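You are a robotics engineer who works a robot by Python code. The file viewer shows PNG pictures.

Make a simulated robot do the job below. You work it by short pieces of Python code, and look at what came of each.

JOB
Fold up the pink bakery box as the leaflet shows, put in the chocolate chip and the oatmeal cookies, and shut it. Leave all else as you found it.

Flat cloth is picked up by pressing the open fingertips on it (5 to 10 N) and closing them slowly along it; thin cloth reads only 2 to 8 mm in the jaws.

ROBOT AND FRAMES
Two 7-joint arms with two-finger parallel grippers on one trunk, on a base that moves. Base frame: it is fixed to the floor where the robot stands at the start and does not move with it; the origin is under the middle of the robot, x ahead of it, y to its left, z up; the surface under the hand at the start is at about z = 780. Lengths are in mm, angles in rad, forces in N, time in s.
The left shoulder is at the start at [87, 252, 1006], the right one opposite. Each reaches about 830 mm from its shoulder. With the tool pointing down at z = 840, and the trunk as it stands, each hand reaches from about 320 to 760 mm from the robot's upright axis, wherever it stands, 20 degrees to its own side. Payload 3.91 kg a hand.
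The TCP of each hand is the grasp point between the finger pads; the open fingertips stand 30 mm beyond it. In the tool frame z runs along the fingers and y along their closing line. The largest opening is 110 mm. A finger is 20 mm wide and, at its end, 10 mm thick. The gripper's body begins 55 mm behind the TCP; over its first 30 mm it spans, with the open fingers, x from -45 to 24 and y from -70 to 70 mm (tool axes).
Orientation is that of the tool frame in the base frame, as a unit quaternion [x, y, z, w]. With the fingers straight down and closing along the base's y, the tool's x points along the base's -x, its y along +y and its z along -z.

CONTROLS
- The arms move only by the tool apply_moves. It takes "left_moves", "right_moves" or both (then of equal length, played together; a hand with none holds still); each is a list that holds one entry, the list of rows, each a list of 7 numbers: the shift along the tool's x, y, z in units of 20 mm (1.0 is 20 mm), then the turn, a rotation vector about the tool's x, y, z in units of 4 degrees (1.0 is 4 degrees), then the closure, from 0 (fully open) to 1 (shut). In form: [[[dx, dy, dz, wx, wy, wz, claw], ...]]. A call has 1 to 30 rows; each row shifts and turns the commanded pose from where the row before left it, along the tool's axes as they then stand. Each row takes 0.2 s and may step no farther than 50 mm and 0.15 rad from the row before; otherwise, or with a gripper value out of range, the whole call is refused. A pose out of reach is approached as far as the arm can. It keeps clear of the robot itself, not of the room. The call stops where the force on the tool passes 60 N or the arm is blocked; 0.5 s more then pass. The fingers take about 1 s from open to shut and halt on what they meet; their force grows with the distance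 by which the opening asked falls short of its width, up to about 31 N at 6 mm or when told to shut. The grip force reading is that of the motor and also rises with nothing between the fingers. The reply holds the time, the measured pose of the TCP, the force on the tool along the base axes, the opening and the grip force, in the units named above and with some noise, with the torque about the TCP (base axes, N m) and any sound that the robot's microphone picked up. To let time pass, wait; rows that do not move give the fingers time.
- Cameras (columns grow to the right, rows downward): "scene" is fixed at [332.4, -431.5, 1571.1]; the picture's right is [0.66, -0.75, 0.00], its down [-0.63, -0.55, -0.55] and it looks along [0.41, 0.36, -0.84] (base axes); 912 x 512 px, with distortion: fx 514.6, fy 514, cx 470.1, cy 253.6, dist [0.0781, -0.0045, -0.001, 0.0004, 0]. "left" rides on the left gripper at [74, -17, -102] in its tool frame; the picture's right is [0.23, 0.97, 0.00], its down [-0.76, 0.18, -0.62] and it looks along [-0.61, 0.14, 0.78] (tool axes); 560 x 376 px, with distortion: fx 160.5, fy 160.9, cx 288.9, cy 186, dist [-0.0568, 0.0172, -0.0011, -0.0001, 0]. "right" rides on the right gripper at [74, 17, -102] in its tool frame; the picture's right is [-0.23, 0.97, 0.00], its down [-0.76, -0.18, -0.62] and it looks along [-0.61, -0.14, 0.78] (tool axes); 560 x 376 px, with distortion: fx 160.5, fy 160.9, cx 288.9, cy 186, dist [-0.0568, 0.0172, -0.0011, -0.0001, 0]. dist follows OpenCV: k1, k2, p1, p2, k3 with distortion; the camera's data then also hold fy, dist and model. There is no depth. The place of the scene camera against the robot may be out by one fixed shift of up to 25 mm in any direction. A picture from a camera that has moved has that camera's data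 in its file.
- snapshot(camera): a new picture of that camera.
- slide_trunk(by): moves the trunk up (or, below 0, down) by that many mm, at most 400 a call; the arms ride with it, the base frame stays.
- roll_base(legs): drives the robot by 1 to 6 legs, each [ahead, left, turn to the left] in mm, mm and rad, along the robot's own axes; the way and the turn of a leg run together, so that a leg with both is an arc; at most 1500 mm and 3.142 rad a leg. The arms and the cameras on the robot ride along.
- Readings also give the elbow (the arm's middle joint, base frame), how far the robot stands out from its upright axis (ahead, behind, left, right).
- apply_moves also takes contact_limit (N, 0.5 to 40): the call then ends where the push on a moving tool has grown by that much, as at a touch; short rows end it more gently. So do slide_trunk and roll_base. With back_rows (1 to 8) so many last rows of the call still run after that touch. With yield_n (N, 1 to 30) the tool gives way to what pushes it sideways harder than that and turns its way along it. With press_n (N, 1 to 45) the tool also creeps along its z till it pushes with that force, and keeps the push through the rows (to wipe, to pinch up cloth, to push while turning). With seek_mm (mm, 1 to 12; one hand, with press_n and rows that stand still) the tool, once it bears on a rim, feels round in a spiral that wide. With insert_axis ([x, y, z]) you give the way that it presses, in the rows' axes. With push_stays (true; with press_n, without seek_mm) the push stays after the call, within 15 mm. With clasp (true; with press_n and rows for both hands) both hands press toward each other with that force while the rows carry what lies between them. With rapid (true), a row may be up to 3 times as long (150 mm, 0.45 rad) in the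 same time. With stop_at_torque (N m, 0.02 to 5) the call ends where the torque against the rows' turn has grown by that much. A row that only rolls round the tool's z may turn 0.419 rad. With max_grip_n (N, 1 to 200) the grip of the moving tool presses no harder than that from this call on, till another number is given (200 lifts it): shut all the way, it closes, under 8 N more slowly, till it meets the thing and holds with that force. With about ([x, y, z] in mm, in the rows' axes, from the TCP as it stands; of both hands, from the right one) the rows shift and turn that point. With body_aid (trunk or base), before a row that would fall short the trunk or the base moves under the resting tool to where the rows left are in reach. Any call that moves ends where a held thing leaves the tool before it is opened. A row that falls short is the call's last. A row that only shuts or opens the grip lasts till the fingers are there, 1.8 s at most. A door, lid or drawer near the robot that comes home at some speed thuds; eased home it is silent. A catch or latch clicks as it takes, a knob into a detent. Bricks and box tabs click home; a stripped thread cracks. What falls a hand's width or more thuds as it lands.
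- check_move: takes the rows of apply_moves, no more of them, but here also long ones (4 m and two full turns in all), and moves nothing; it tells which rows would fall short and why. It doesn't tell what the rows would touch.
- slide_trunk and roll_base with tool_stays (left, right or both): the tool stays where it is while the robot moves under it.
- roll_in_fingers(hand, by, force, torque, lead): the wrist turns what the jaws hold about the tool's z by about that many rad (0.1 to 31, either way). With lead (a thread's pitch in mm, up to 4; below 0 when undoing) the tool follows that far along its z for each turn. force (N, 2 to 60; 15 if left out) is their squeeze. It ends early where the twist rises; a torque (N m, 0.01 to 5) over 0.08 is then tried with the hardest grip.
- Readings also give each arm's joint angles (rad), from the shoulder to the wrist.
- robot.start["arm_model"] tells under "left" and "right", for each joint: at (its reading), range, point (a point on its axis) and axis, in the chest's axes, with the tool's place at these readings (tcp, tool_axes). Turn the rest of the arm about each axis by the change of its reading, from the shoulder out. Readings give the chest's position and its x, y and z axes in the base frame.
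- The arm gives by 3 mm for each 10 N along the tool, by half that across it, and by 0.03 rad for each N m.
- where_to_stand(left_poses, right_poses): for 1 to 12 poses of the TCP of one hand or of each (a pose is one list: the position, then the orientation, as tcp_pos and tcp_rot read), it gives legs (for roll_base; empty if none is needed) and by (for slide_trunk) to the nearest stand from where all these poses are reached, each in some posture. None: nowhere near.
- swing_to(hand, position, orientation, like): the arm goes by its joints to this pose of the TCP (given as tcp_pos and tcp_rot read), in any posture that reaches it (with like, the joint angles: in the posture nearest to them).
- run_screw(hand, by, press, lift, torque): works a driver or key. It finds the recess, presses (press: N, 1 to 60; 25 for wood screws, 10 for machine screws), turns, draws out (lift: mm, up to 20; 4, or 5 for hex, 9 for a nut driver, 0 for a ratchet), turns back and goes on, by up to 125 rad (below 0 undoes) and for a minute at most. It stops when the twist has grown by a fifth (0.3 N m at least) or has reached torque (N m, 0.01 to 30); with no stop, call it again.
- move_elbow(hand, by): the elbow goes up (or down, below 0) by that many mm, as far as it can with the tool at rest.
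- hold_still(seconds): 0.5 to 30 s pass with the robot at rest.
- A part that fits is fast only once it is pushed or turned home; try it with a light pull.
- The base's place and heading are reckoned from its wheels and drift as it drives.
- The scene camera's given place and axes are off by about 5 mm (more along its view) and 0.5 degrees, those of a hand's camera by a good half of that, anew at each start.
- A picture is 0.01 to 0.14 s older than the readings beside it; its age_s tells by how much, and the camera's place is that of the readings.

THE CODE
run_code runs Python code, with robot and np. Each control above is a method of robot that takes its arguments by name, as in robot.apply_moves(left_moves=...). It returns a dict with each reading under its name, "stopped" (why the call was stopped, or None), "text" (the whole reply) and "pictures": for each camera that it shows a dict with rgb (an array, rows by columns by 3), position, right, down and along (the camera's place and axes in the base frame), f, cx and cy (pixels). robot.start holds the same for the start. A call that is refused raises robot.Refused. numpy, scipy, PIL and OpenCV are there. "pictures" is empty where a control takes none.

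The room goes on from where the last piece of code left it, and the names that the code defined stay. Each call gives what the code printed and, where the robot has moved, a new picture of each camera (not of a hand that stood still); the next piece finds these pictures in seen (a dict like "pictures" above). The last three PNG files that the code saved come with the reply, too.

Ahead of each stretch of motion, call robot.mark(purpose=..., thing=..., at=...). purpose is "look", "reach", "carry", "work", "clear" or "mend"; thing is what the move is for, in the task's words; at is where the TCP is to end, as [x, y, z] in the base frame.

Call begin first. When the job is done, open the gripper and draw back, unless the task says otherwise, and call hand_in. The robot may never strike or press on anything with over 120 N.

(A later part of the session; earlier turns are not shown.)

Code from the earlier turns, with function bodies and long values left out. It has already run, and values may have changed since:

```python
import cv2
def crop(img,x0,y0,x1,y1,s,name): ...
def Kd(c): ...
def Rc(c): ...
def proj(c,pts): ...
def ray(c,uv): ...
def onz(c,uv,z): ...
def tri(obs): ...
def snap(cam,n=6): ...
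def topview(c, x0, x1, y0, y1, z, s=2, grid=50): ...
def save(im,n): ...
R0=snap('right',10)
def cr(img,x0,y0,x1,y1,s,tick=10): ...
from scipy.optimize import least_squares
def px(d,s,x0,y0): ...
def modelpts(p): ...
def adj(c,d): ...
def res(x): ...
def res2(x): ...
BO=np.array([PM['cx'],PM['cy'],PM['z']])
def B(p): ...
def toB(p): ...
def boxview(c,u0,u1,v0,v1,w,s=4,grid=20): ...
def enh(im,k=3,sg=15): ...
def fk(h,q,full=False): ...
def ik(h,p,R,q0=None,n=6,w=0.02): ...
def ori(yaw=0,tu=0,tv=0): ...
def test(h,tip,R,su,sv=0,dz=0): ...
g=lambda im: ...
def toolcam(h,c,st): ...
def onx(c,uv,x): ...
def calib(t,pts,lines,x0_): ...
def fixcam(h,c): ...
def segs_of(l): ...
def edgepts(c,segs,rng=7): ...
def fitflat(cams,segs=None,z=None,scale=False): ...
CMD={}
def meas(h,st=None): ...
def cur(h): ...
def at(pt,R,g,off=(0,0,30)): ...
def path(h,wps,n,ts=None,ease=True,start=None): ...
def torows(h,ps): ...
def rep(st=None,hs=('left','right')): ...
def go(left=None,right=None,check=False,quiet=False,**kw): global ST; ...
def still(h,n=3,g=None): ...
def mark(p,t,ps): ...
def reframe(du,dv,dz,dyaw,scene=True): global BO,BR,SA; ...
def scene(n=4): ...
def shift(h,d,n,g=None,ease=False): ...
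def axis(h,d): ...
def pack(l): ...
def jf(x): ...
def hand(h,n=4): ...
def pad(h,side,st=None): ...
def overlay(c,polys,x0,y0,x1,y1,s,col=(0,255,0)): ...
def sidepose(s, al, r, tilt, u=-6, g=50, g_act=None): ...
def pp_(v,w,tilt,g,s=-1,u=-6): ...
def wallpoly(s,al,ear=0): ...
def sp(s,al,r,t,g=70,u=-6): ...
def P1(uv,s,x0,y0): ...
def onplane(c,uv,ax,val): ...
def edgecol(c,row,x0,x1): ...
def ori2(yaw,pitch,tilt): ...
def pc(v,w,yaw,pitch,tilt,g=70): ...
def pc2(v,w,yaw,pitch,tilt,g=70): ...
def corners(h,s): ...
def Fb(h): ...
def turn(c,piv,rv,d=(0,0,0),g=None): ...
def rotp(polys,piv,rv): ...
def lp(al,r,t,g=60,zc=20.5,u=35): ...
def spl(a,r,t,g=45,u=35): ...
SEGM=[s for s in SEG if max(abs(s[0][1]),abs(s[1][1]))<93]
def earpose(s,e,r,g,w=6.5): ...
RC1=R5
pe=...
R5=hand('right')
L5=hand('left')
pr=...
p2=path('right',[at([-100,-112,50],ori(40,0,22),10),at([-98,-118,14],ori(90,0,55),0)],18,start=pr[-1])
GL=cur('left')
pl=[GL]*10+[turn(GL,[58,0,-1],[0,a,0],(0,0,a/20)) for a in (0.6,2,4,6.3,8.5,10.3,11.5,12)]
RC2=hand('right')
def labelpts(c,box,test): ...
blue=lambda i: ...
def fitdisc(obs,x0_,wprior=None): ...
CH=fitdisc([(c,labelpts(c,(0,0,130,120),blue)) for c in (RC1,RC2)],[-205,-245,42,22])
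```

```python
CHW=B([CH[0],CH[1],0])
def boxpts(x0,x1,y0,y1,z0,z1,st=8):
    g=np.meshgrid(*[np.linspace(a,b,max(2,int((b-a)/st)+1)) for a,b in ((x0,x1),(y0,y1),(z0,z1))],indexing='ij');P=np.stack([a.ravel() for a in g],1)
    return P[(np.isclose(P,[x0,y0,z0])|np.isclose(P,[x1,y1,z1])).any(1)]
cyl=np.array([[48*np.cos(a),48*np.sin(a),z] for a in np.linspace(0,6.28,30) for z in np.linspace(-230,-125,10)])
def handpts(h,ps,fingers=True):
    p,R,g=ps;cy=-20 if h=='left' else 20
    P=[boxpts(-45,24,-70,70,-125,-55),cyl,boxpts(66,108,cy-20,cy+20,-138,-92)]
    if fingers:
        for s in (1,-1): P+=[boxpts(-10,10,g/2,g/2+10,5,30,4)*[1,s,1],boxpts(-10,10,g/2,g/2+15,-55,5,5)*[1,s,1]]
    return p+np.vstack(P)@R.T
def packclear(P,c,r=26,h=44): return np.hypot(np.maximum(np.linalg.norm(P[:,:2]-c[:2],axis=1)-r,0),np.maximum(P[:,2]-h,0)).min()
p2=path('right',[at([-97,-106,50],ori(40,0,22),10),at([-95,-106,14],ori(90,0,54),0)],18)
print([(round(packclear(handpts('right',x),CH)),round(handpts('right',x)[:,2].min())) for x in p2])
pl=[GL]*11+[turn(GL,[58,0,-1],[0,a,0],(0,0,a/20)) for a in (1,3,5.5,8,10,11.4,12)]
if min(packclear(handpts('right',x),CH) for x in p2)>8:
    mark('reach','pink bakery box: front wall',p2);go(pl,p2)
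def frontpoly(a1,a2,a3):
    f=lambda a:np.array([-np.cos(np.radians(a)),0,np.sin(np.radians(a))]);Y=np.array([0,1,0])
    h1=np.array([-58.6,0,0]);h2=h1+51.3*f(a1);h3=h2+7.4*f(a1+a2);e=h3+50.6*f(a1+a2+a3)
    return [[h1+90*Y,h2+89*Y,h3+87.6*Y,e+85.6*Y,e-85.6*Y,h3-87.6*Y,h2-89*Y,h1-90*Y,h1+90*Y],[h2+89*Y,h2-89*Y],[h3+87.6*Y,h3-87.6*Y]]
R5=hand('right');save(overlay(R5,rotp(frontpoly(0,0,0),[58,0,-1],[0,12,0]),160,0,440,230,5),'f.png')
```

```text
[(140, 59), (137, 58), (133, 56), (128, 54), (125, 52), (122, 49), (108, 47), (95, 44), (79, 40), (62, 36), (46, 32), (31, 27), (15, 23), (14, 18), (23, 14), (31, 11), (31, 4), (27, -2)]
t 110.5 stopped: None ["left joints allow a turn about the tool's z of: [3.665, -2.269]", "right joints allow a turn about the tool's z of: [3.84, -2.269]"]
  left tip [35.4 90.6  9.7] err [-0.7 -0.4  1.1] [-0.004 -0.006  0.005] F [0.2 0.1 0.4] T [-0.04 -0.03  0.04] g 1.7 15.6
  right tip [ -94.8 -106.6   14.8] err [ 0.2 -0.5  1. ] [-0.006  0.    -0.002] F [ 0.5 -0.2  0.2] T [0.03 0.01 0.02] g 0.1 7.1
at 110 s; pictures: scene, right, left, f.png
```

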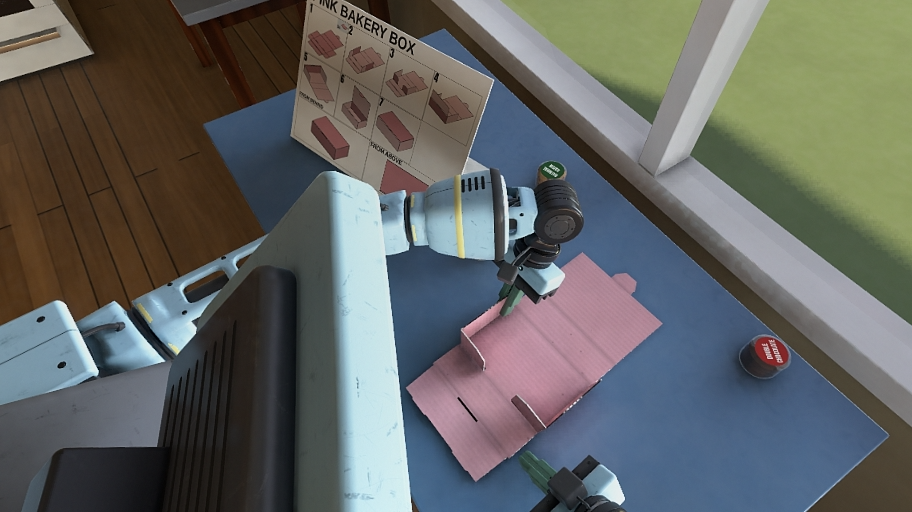

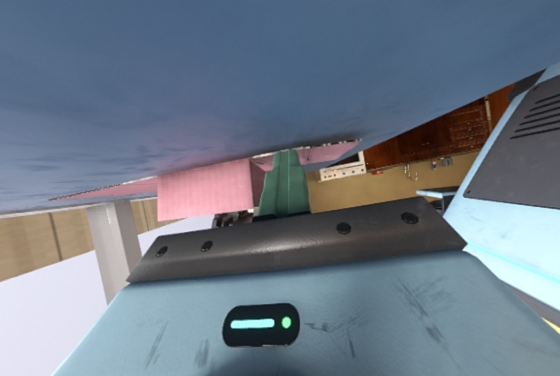

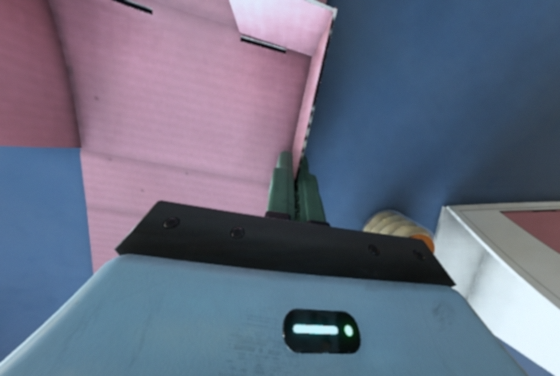

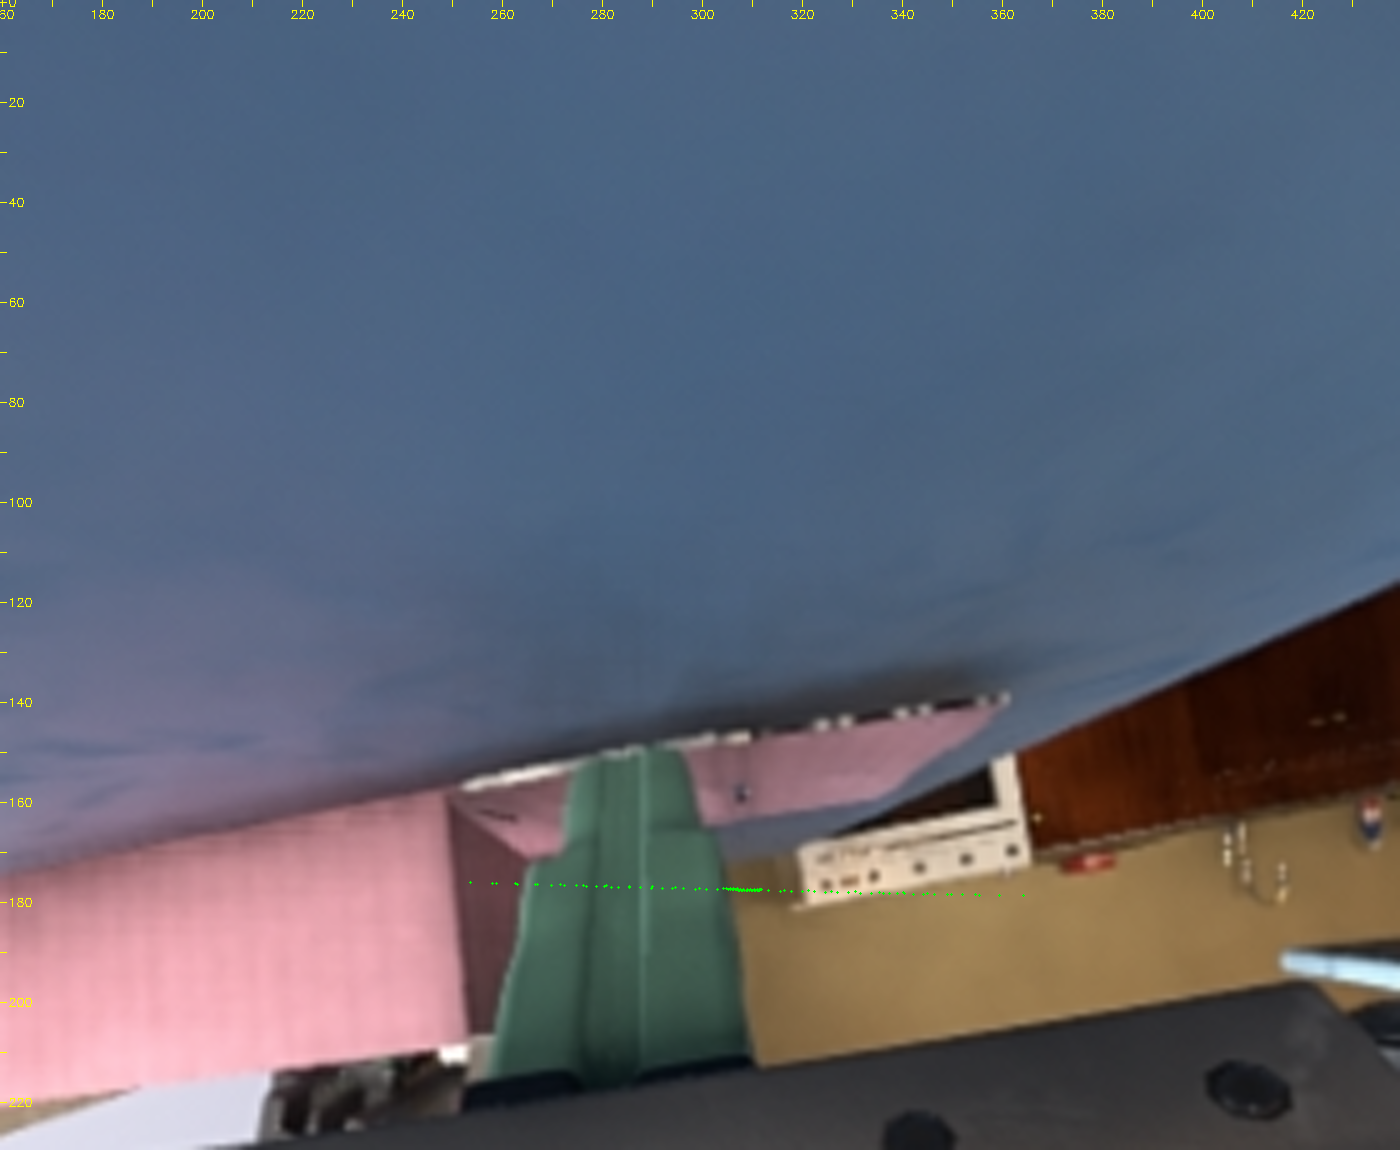

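```python
print(toB(R5['position']))
print(onplane(R5,[P1(x,5,160,0) for x in [(445,793),(735,737),(1008,700),(468,1045)]],1,-90).round(1),onplane(R5,[(157,176),(158,220)],1,-91).round(1))
L5=hand('left');save(cr(L5['rgb'],50,0,350,200,5),'f.png')
print(onplane(L5,[(241,37.5)],1,31.3),onplane(L5,[(286,50)],1,67.5),onplane(L5,[(152,9)],1,-31.3),onplane(L5,[(80,147)],1,-90))
```

```text
[-111.91900712 -247.44656109   36.57036763]
[[ -54.1  -90.     5.4]
 [-113.7  -90.     6.7]
 [-164.8  -90.    10.2]
 [ -48.8  -90.    56.9]] [[ 57.8 -91.    2.4]
 [ 68.7 -91.   52.2]]
[[-48.69318627  31.3          3.43580049]] [[-46.63983913  67.5          8.40203159]] [[-48.54418707 -31.3          5.01407888]] [[ 61.95172929 -90.           1.49811866]]
at 110 s; pictures: f.png
```

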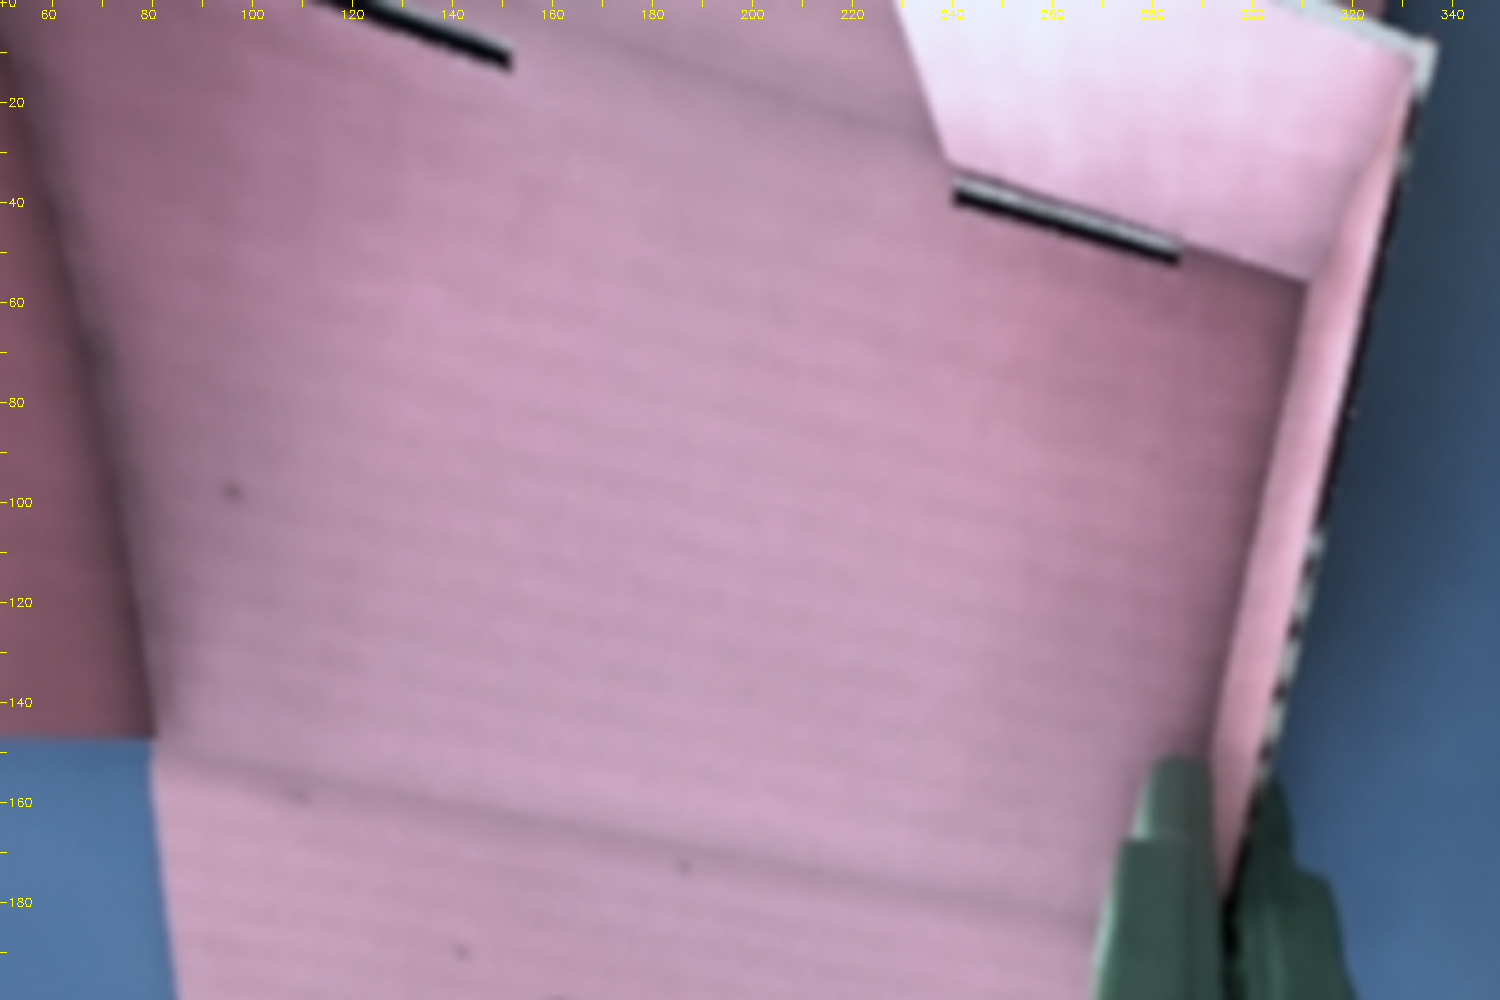

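```python
CMD['left']=meas('left');c=cur('left');print(c[0])
G0=(np.array([42,90.8,30.5]),ori(0,0,0),0)
pl=path('left',[G0],6)+[(G0[0]+[0,0,d],G0[1],0) for d in (-2,-4,-4)]
mark('mend','pink bakery box: seat the hold on the left wall',pl)
go(left=pl,max_grip_n=5)
L5=hand('left');R5=hand('right');save(np.hstack([cr(L5['rgb'],50,0,350,200,3),cr(R5['rgb'],140,60,440,260,3)]),'f.png');fitflat([scene()],SEGM,z=BO[2])
```

```text
[47.6424649  90.71672529 37.08545962]
t 112.3 stopped: None ["left joints allow a turn about the tool's z of: [3.84, -1.92]"]
  left tip [42.3 91.8  2.1] err [0.3 1.  5.6] [0.    0.    0.002] F [-0.2  1.4  8.7] T [ 0.05  0.03 -0.03] g 1.8 6.7
  right tip [ -95.4 -106.6   15. ] err [-0.3 -0.5  1.2] [-0.005  0.003 -0.002] F [0.5 0.8 0.6] T [0.01 0.01 0.05] g 0.1 6.5
n [110] du dv dz dyaw sc off [ 2.1917 -1.6876 -0.      0.0019 -0.      0.3666] rms 0.32
at 112 s; pictures: scene, left, f.png
```

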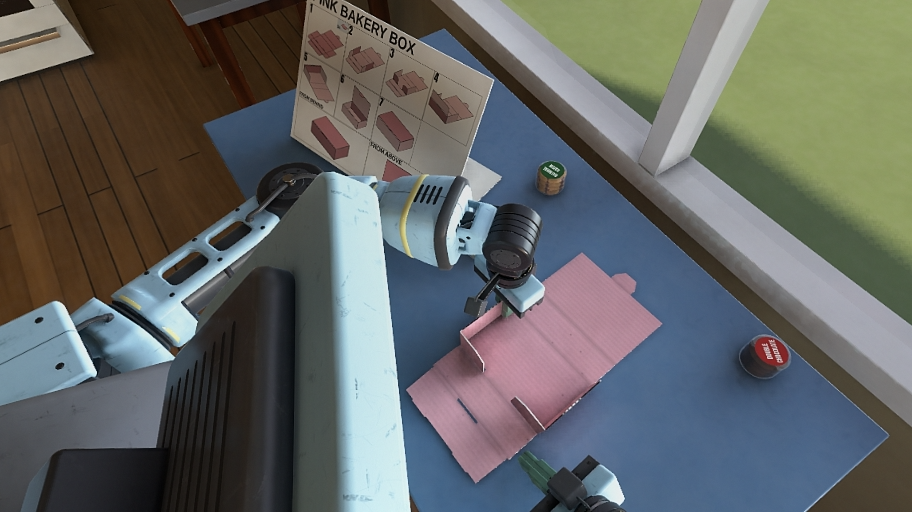

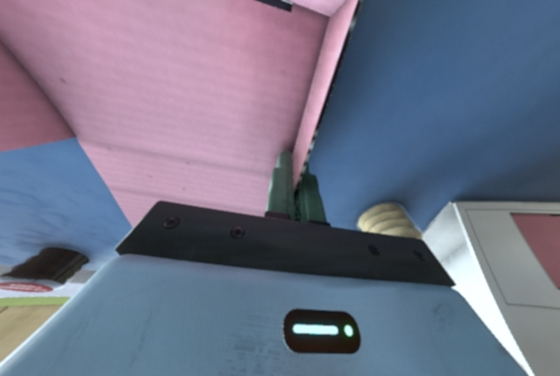

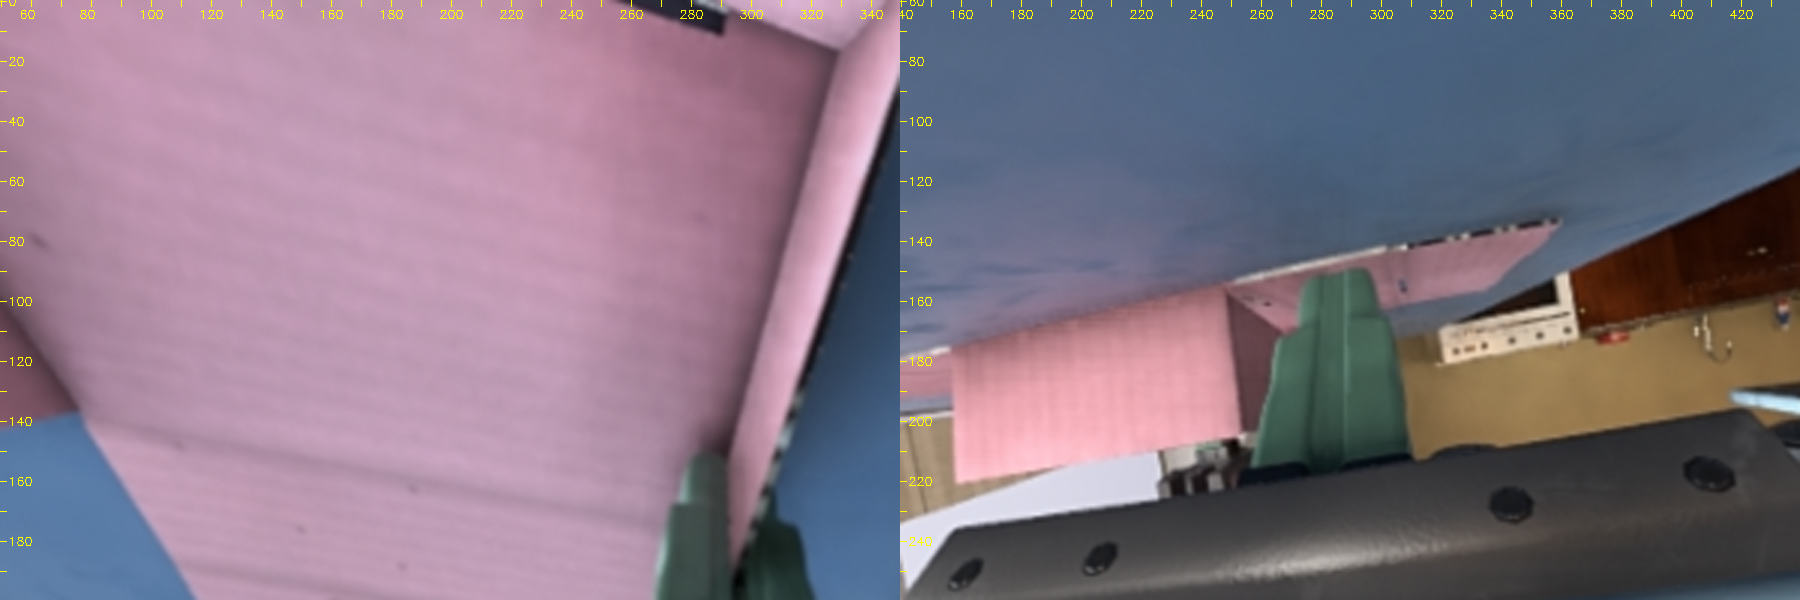

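```python
reframe(2.7,-1.0,0,0.002,scene=False)
c=cur('left');pl=[(c[0]+[0,0,d],c[1],0) for d in (-2.5,-5,-5,-5)]
go(left=pl,max_grip_n=3)
go(left=still('left',2),max_grip_n=30)
GL=(toB(meas('left')[0]),c[1],0);GL[0][:2]=c[0][:2]
pl=[(GL[0]+[0,0,-4],GL[1],0),GL]+[turn(GL,[58,0,-1],[0,a,0],(0,0,a/30)) for a in (1,3,5.5,8,10,11.4,12)]
mark('work','pink bakery box: tip the blank',pl)
go(left=pl)
R5=hand('right');save(overlay(R5,rotp(frontpoly(0,0,0),[58,0,-1],[0,12,0]),140,90,420,230,5),'f.png')
```

```text
t 113.2 stopped: None ["left joints allow a turn about the tool's z of: [3.84, -1.92]"]
  left tip [40.8 91.  -0.1] err [ 1.2 -0.7  8.4] [-0.002 -0.004  0.004] F [ 0.1  2.3 16.5] T [-0.02  0.01 -0.04] g 1.8 3.3
  right tip [ -98.7 -103.8   15.5] err [-0.7  1.1  1.7] [-0.006  0.003 -0.001] F [-0.8 -0.7 -0.2] T [-0.    0.02  0.01] g 0.1 6.2
t 113.7 stopped: None ["left joints allow a turn about the tool's z of: [3.84, -1.92]"]
  left tip [40.8 90.9 -0.1] err [ 1.2 -0.9  8.4] [ 0.    -0.004  0.004] F [-1.8  2.3 16.5] T [-0.01  0.01  0.01] g 1.8 31.0
  right tip [ -98.7 -103.9   15.5] err [-0.7  1.   1.7] [-0.006  0.003 -0.001] F [-0.2  0.4 -0.1] T [-0.01  0.02 -0.02] g 0.1 6.4
t 116.0 stopped: None ["left joints allow a turn about the tool's z of: [3.84, -2.094]"]
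  left tip [40.5 91.5  4.3] err [ 0.5 -0.2  0.1] [-0.002  0.001 -0.001] F [-1.6  0.8  0. ] T [-0.03 -0.1  -0.02] g 1.2 30.8
  right tip [ -98.6 -104.7   15.3] err [-0.7  0.2  1.5] [-0.005  0.003 -0.002] F [-0.2  0.2 -0.4] T [-0.02 -0.03  0.05] g 0.1 6.6
at 116 s; pictures: scene, left, f.png
```

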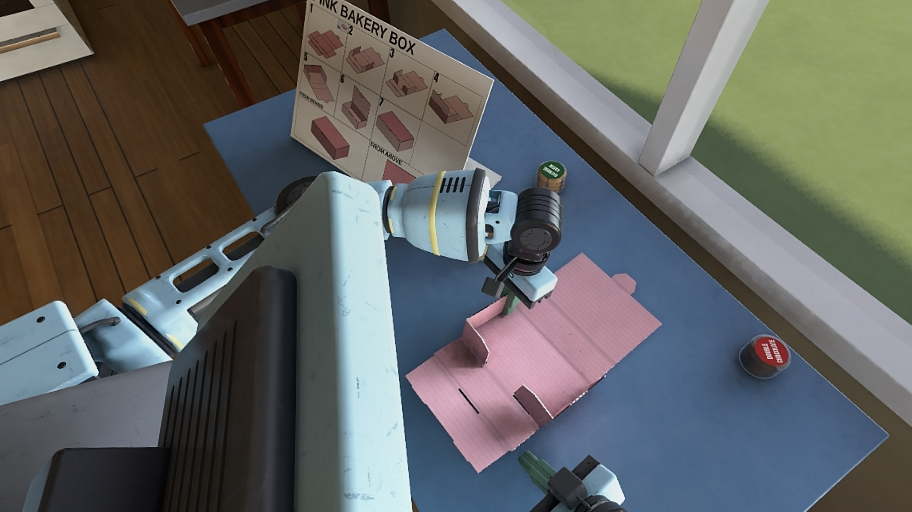

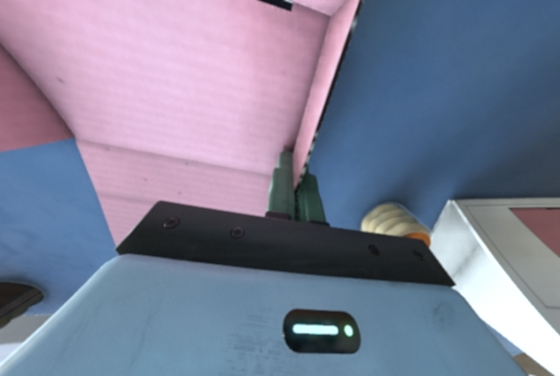

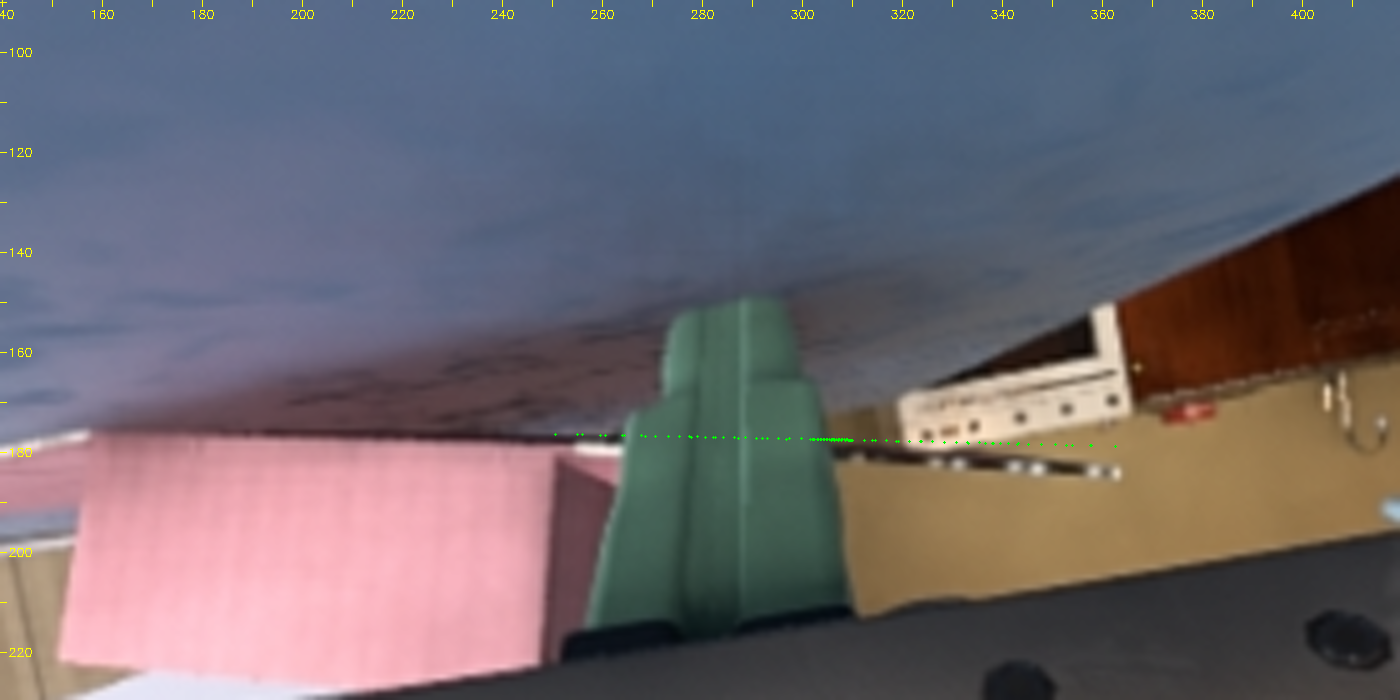

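```python
CMD['right']=meas('right')
pr=path('right',[at([-97,-83,14.5],ori(90,0,53),0)],4)
mark('reach','pink bakery box: front wall',pr);go(right=pr)
pr=path('right',[at([-96,-82,15.5],ori(90,0,52),0),at([-91,-81,20],ori(90,0,51),0),at([-81,-81,28],ori(90,0,50),0),at([-73,-81,33],ori(90,0,49),0)],13,ts=[4,7,10,13],ease=False)
pl=[turn(GL,[58,0,-1],[0,a,0],(0,0,d)) for a,d in [(11,.3),(8.5,.2),(5.5,0),(2.5,0),(0.5,-1),(0,-3),(0,-5.5)]+[(0,-7)]*6]
mark('work','pink bakery box: fold up the front wall',pr);go(pl,pr)
```

```text
t 117.0 stopped: None ["right joints allow a turn about the tool's z of: [4.363, -2.269]"]
  left tip [40.5 91.5  4.3] err [ 0.5 -0.2  0.1] [-0.     0.002 -0.001] F [ 0.9  0.4 -0.2] T [-0.05 -0.07 -0.04] g 1.2 31.9
  right tip [-97.8 -82.5  12.9] err [-0.8  0.4 -1.8] [ 0.009 -0.001 -0.003] F [ 0.4 -0.1  0.5] T [0.02 0.01 0.02] g 0.1 6.5
t 119.9 stopped: None ["left joints allow a turn about the tool's z of: [3.84, -1.92]", "right joints allow a turn about the tool's z of: [3.665, -2.269]"]
  left tip [39.5 91.6 -0.7] err [-0.1  0.1  6.4] [-0.008 -0.003  0.002] F [-1.7  0.5 13.6] T [-0.2   0.05  0.12] g 1.1 30.7
  right tip [-72.3 -81.3  32.7] err [ 0.6 -0.4 -0.4] [ 0.004 -0.003 -0.002] F [-0.8 -1.1 -1.7] T [-0.02  0.05  0.04] g 0.1 6.9
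at 120 s; pictures: scene, right, left
```

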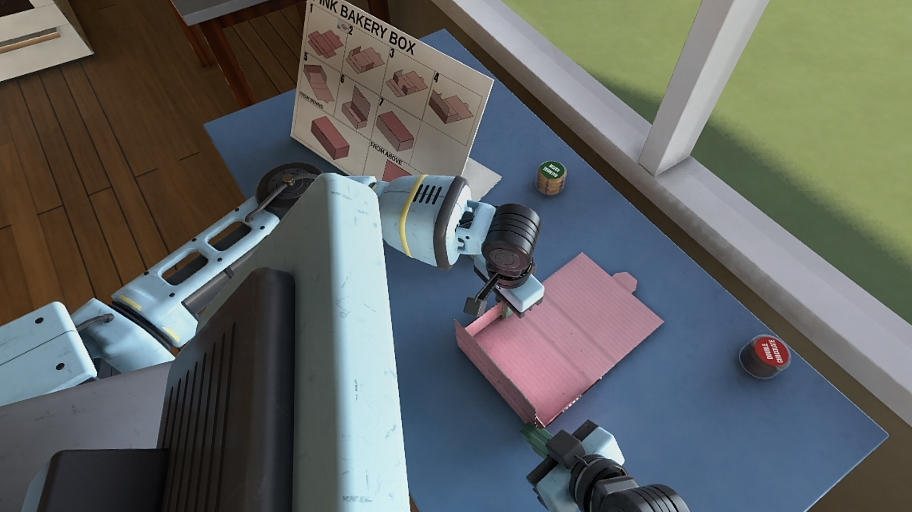

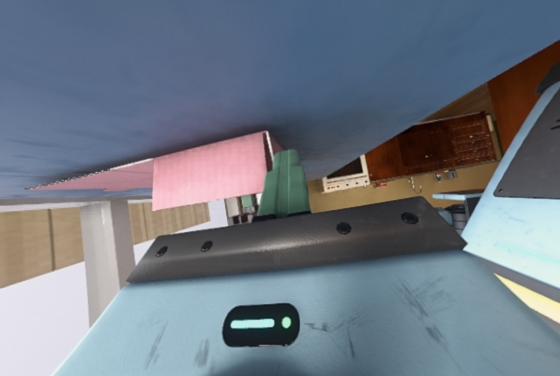

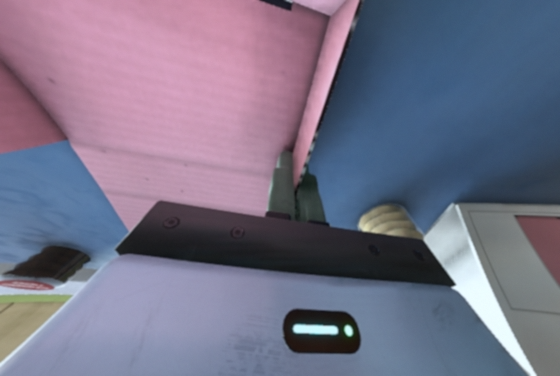

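```python
R5=hand('right');S5=scene(8);W=frontpoly(87,0,0)+wallpoly(-1,82,90)+wallpoly(1,90,90)
save(overlay(R5,W,130,110,330,230,7),'f.png');save(overlay(S5,W,440,290,620,440,7),'g.png')
print(onplane(R5,[(266,131),(154,158),(153,208)],1,-91))
```

```text
[[-60.14862932 -91.           9.69789778]
 [ 54.66501889 -91.           9.28652414]
 [ 62.69334525 -91.          57.05872098]]
at 120 s; pictures: f.png, g.png
```

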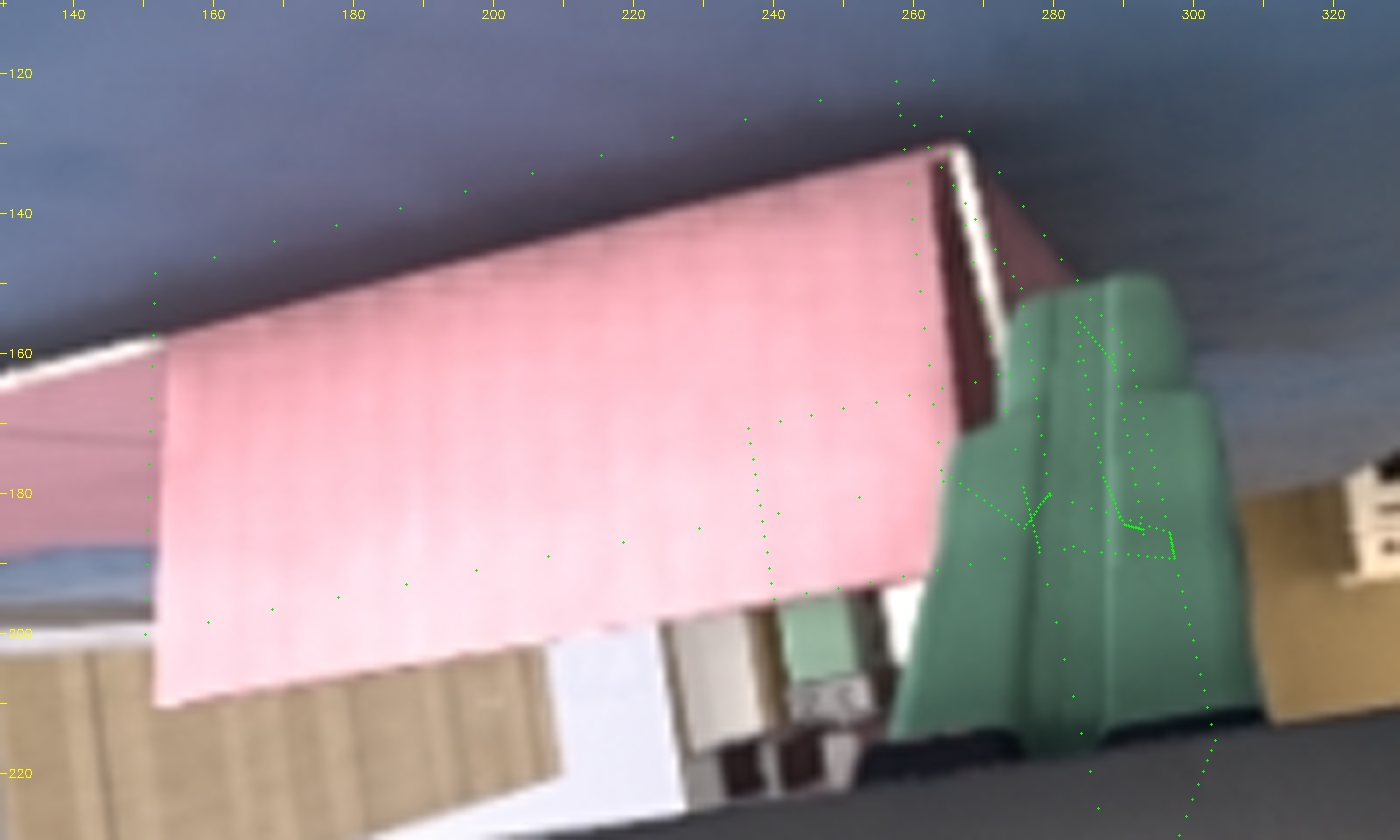

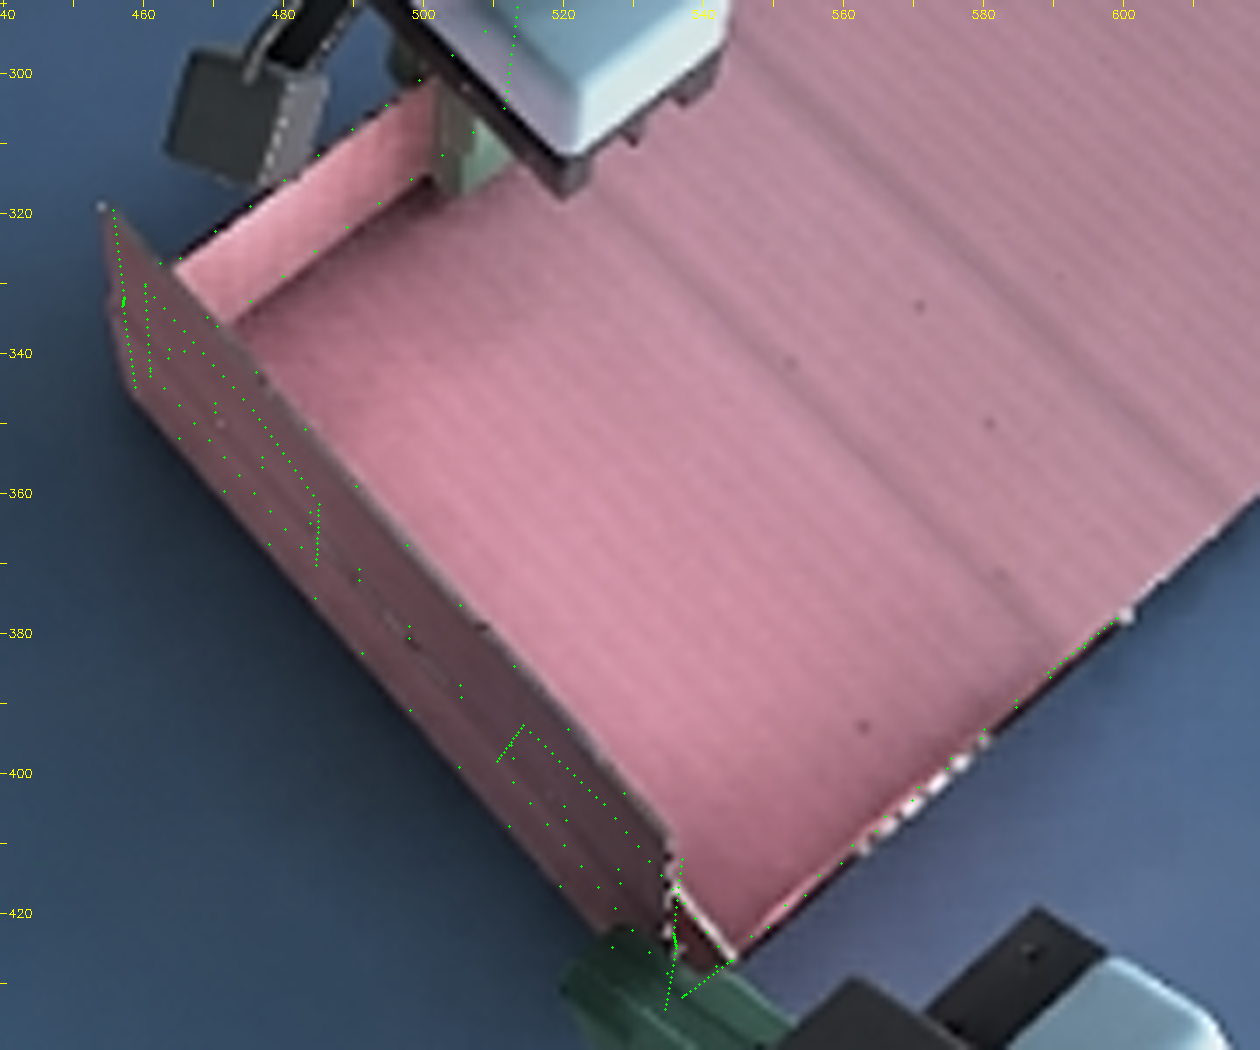

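```python
CMD['right']=meas('right')
def rp(u,v,w,tv,g,tu=0): return at([u,v,w],ori(90,tu,tv),g,(0,-g/2,30))  # rear pad's tip edge
pr=path('right',[rp(-71.5,-80,58,48,0),rp(-66,-78,80,44,0),rp(-52,-70,88,32,0),rp(-40,-55,82,15,0),rp(-32,-38,69,0,50)],18,ts=[3,6,9,13,18],ease=False)
go(right=pr,check=True)
from scipy.spatial import cKDTree
T=cKDTree(handpts('left',cur('left')));print([round(T.query(handpts('right',x))[0].min()) for x in pr])
mark('work','pink bakery box: roll the inner wall over',pr);go(right=pr)
R5=hand('right');S5=scene(8);L5=hand('left');W=frontpoly(90,36,36)
save(np.hstack([overlay(R5,W,160,0,400,230,4),overlay(L5,W,0,0,240,230,4)]),'f.png');save(overlay(S5,W,440,290,620,440,6),'g.png')
```

```text
every row is in reach
[127, 125, 123, 121, 119, 117, 113, 107, 101, 95, 84, 73, 62, 53, 44, 34, 25, 16]
t 123.9 stopped: None ["right joints allow a turn about the tool's z of: [3.142, -2.793]"]
  left tip [40.  91.8 -0.7] err [0.4 0.1 6.4] [ 0.    -0.004  0.002] F [ 1.8  0.1 12.7] T [-0.01 -0.    0.08] g 1.1 31.2
  right tip [-55.5 -37.2  70.9] err [1.2 0.7 1.9] [ 0.001 -0.011 -0.005] F [1.3 0.6 3.4] T [-0.01 -0.13  0.  ] g 49.9 0.3
at 124 s; pictures: scene, right, f.png, g.png
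```

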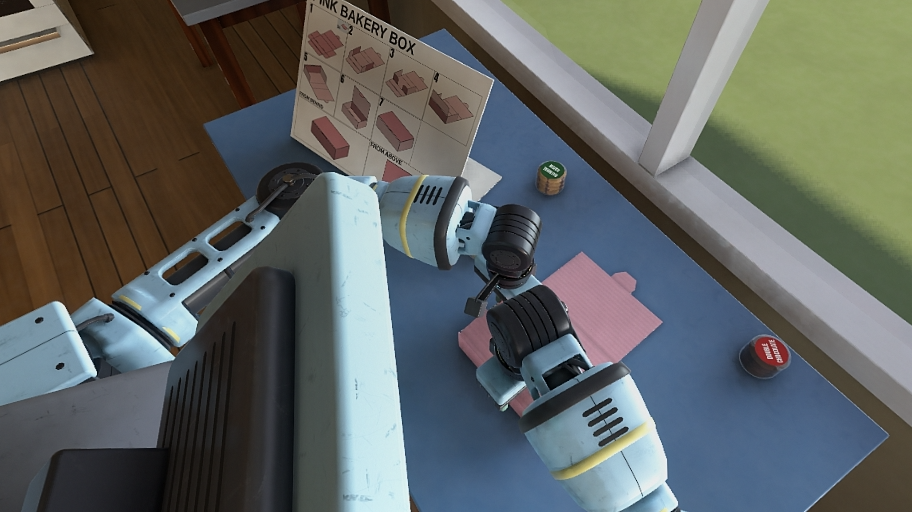

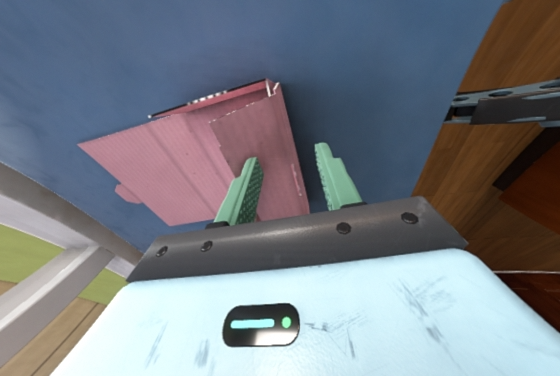

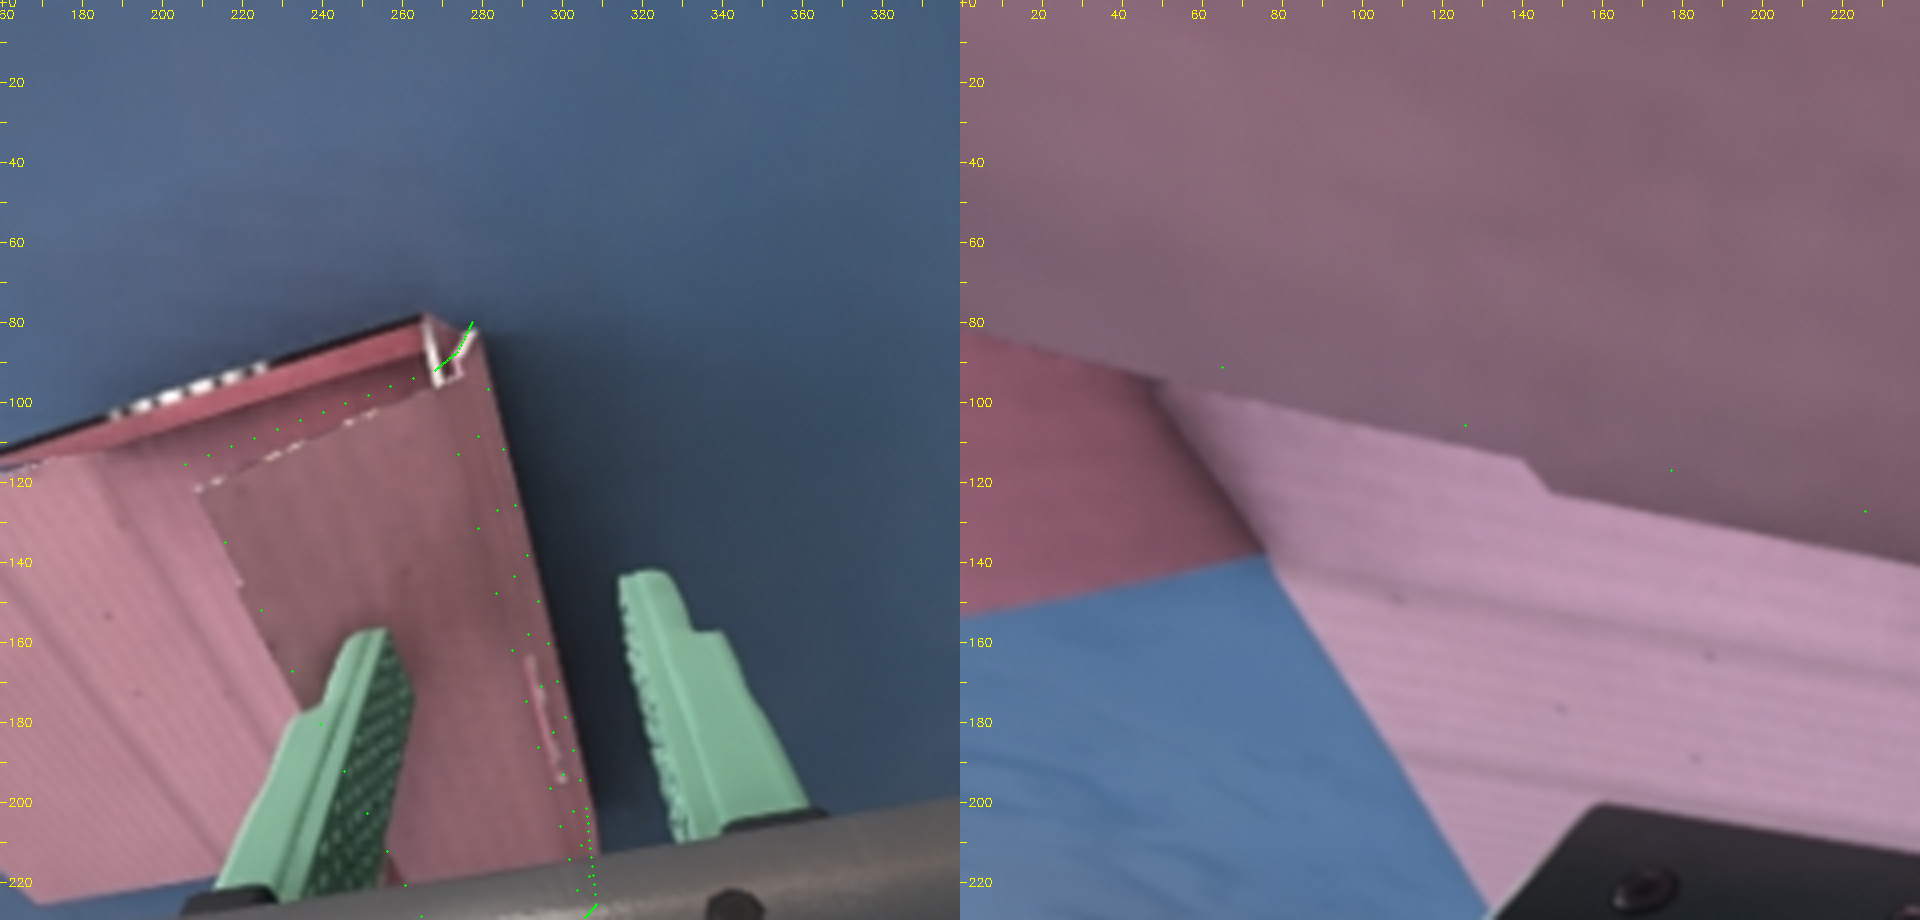

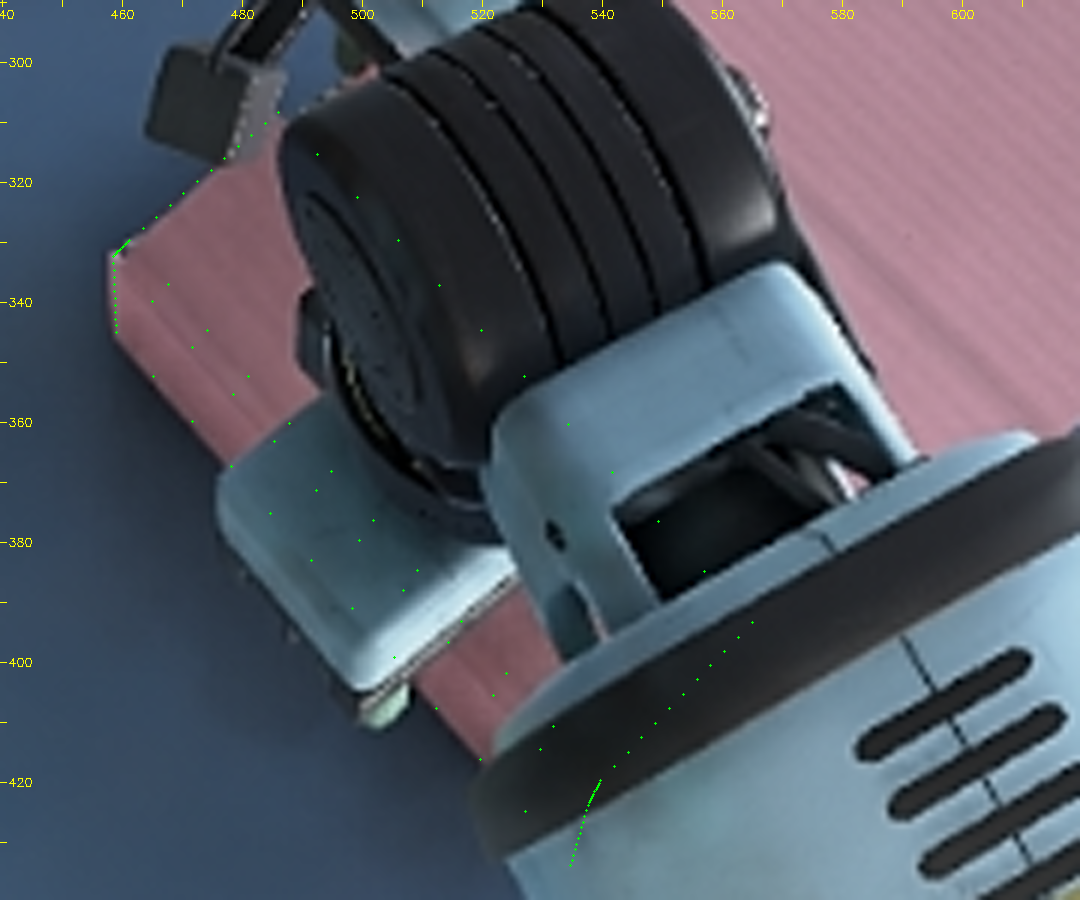

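```python
pr=path('right',[rp(-28,-38,58,0,49),rp(-25.5,-38,46,0,45),rp(-26.5,-38,32.5,0,37),rp(-30,-38,24,0,32.5)],10,ease=False)
mark('work','pink bakery box: roll the inner wall over',pr);go(right=pr,contact_limit=14,max_grip_n=16)
R5=hand('right');L5=hand('left');W=frontpoly(90,72,72)
save(np.hstack([overlay(R5,W,200,40,350,230,5),overlay(L5,W,180,0,370,190,5)]),'f.png')
```

```text
t 126.3 stopped: None ["right joints allow a turn about the tool's z of: [3.142, -2.793]"]
  left tip [40.  91.7 -0.7] err [ 0.3 -0.   6.4] [ 0.    -0.004  0.002] F [ 1.4  0.1 13.6] T [-0.03  0.02  0.08] g 1.1 30.5
  right tip [-47.3 -35.8  23.7] err [-1.1  2.3 -0.3] [-0.004 -0.002 -0.004] F [2.1 0.3 1.5] T [-0.04 -0.07  0.01] g 32.8 0.5
at 126 s; pictures: scene, right, f.png
```

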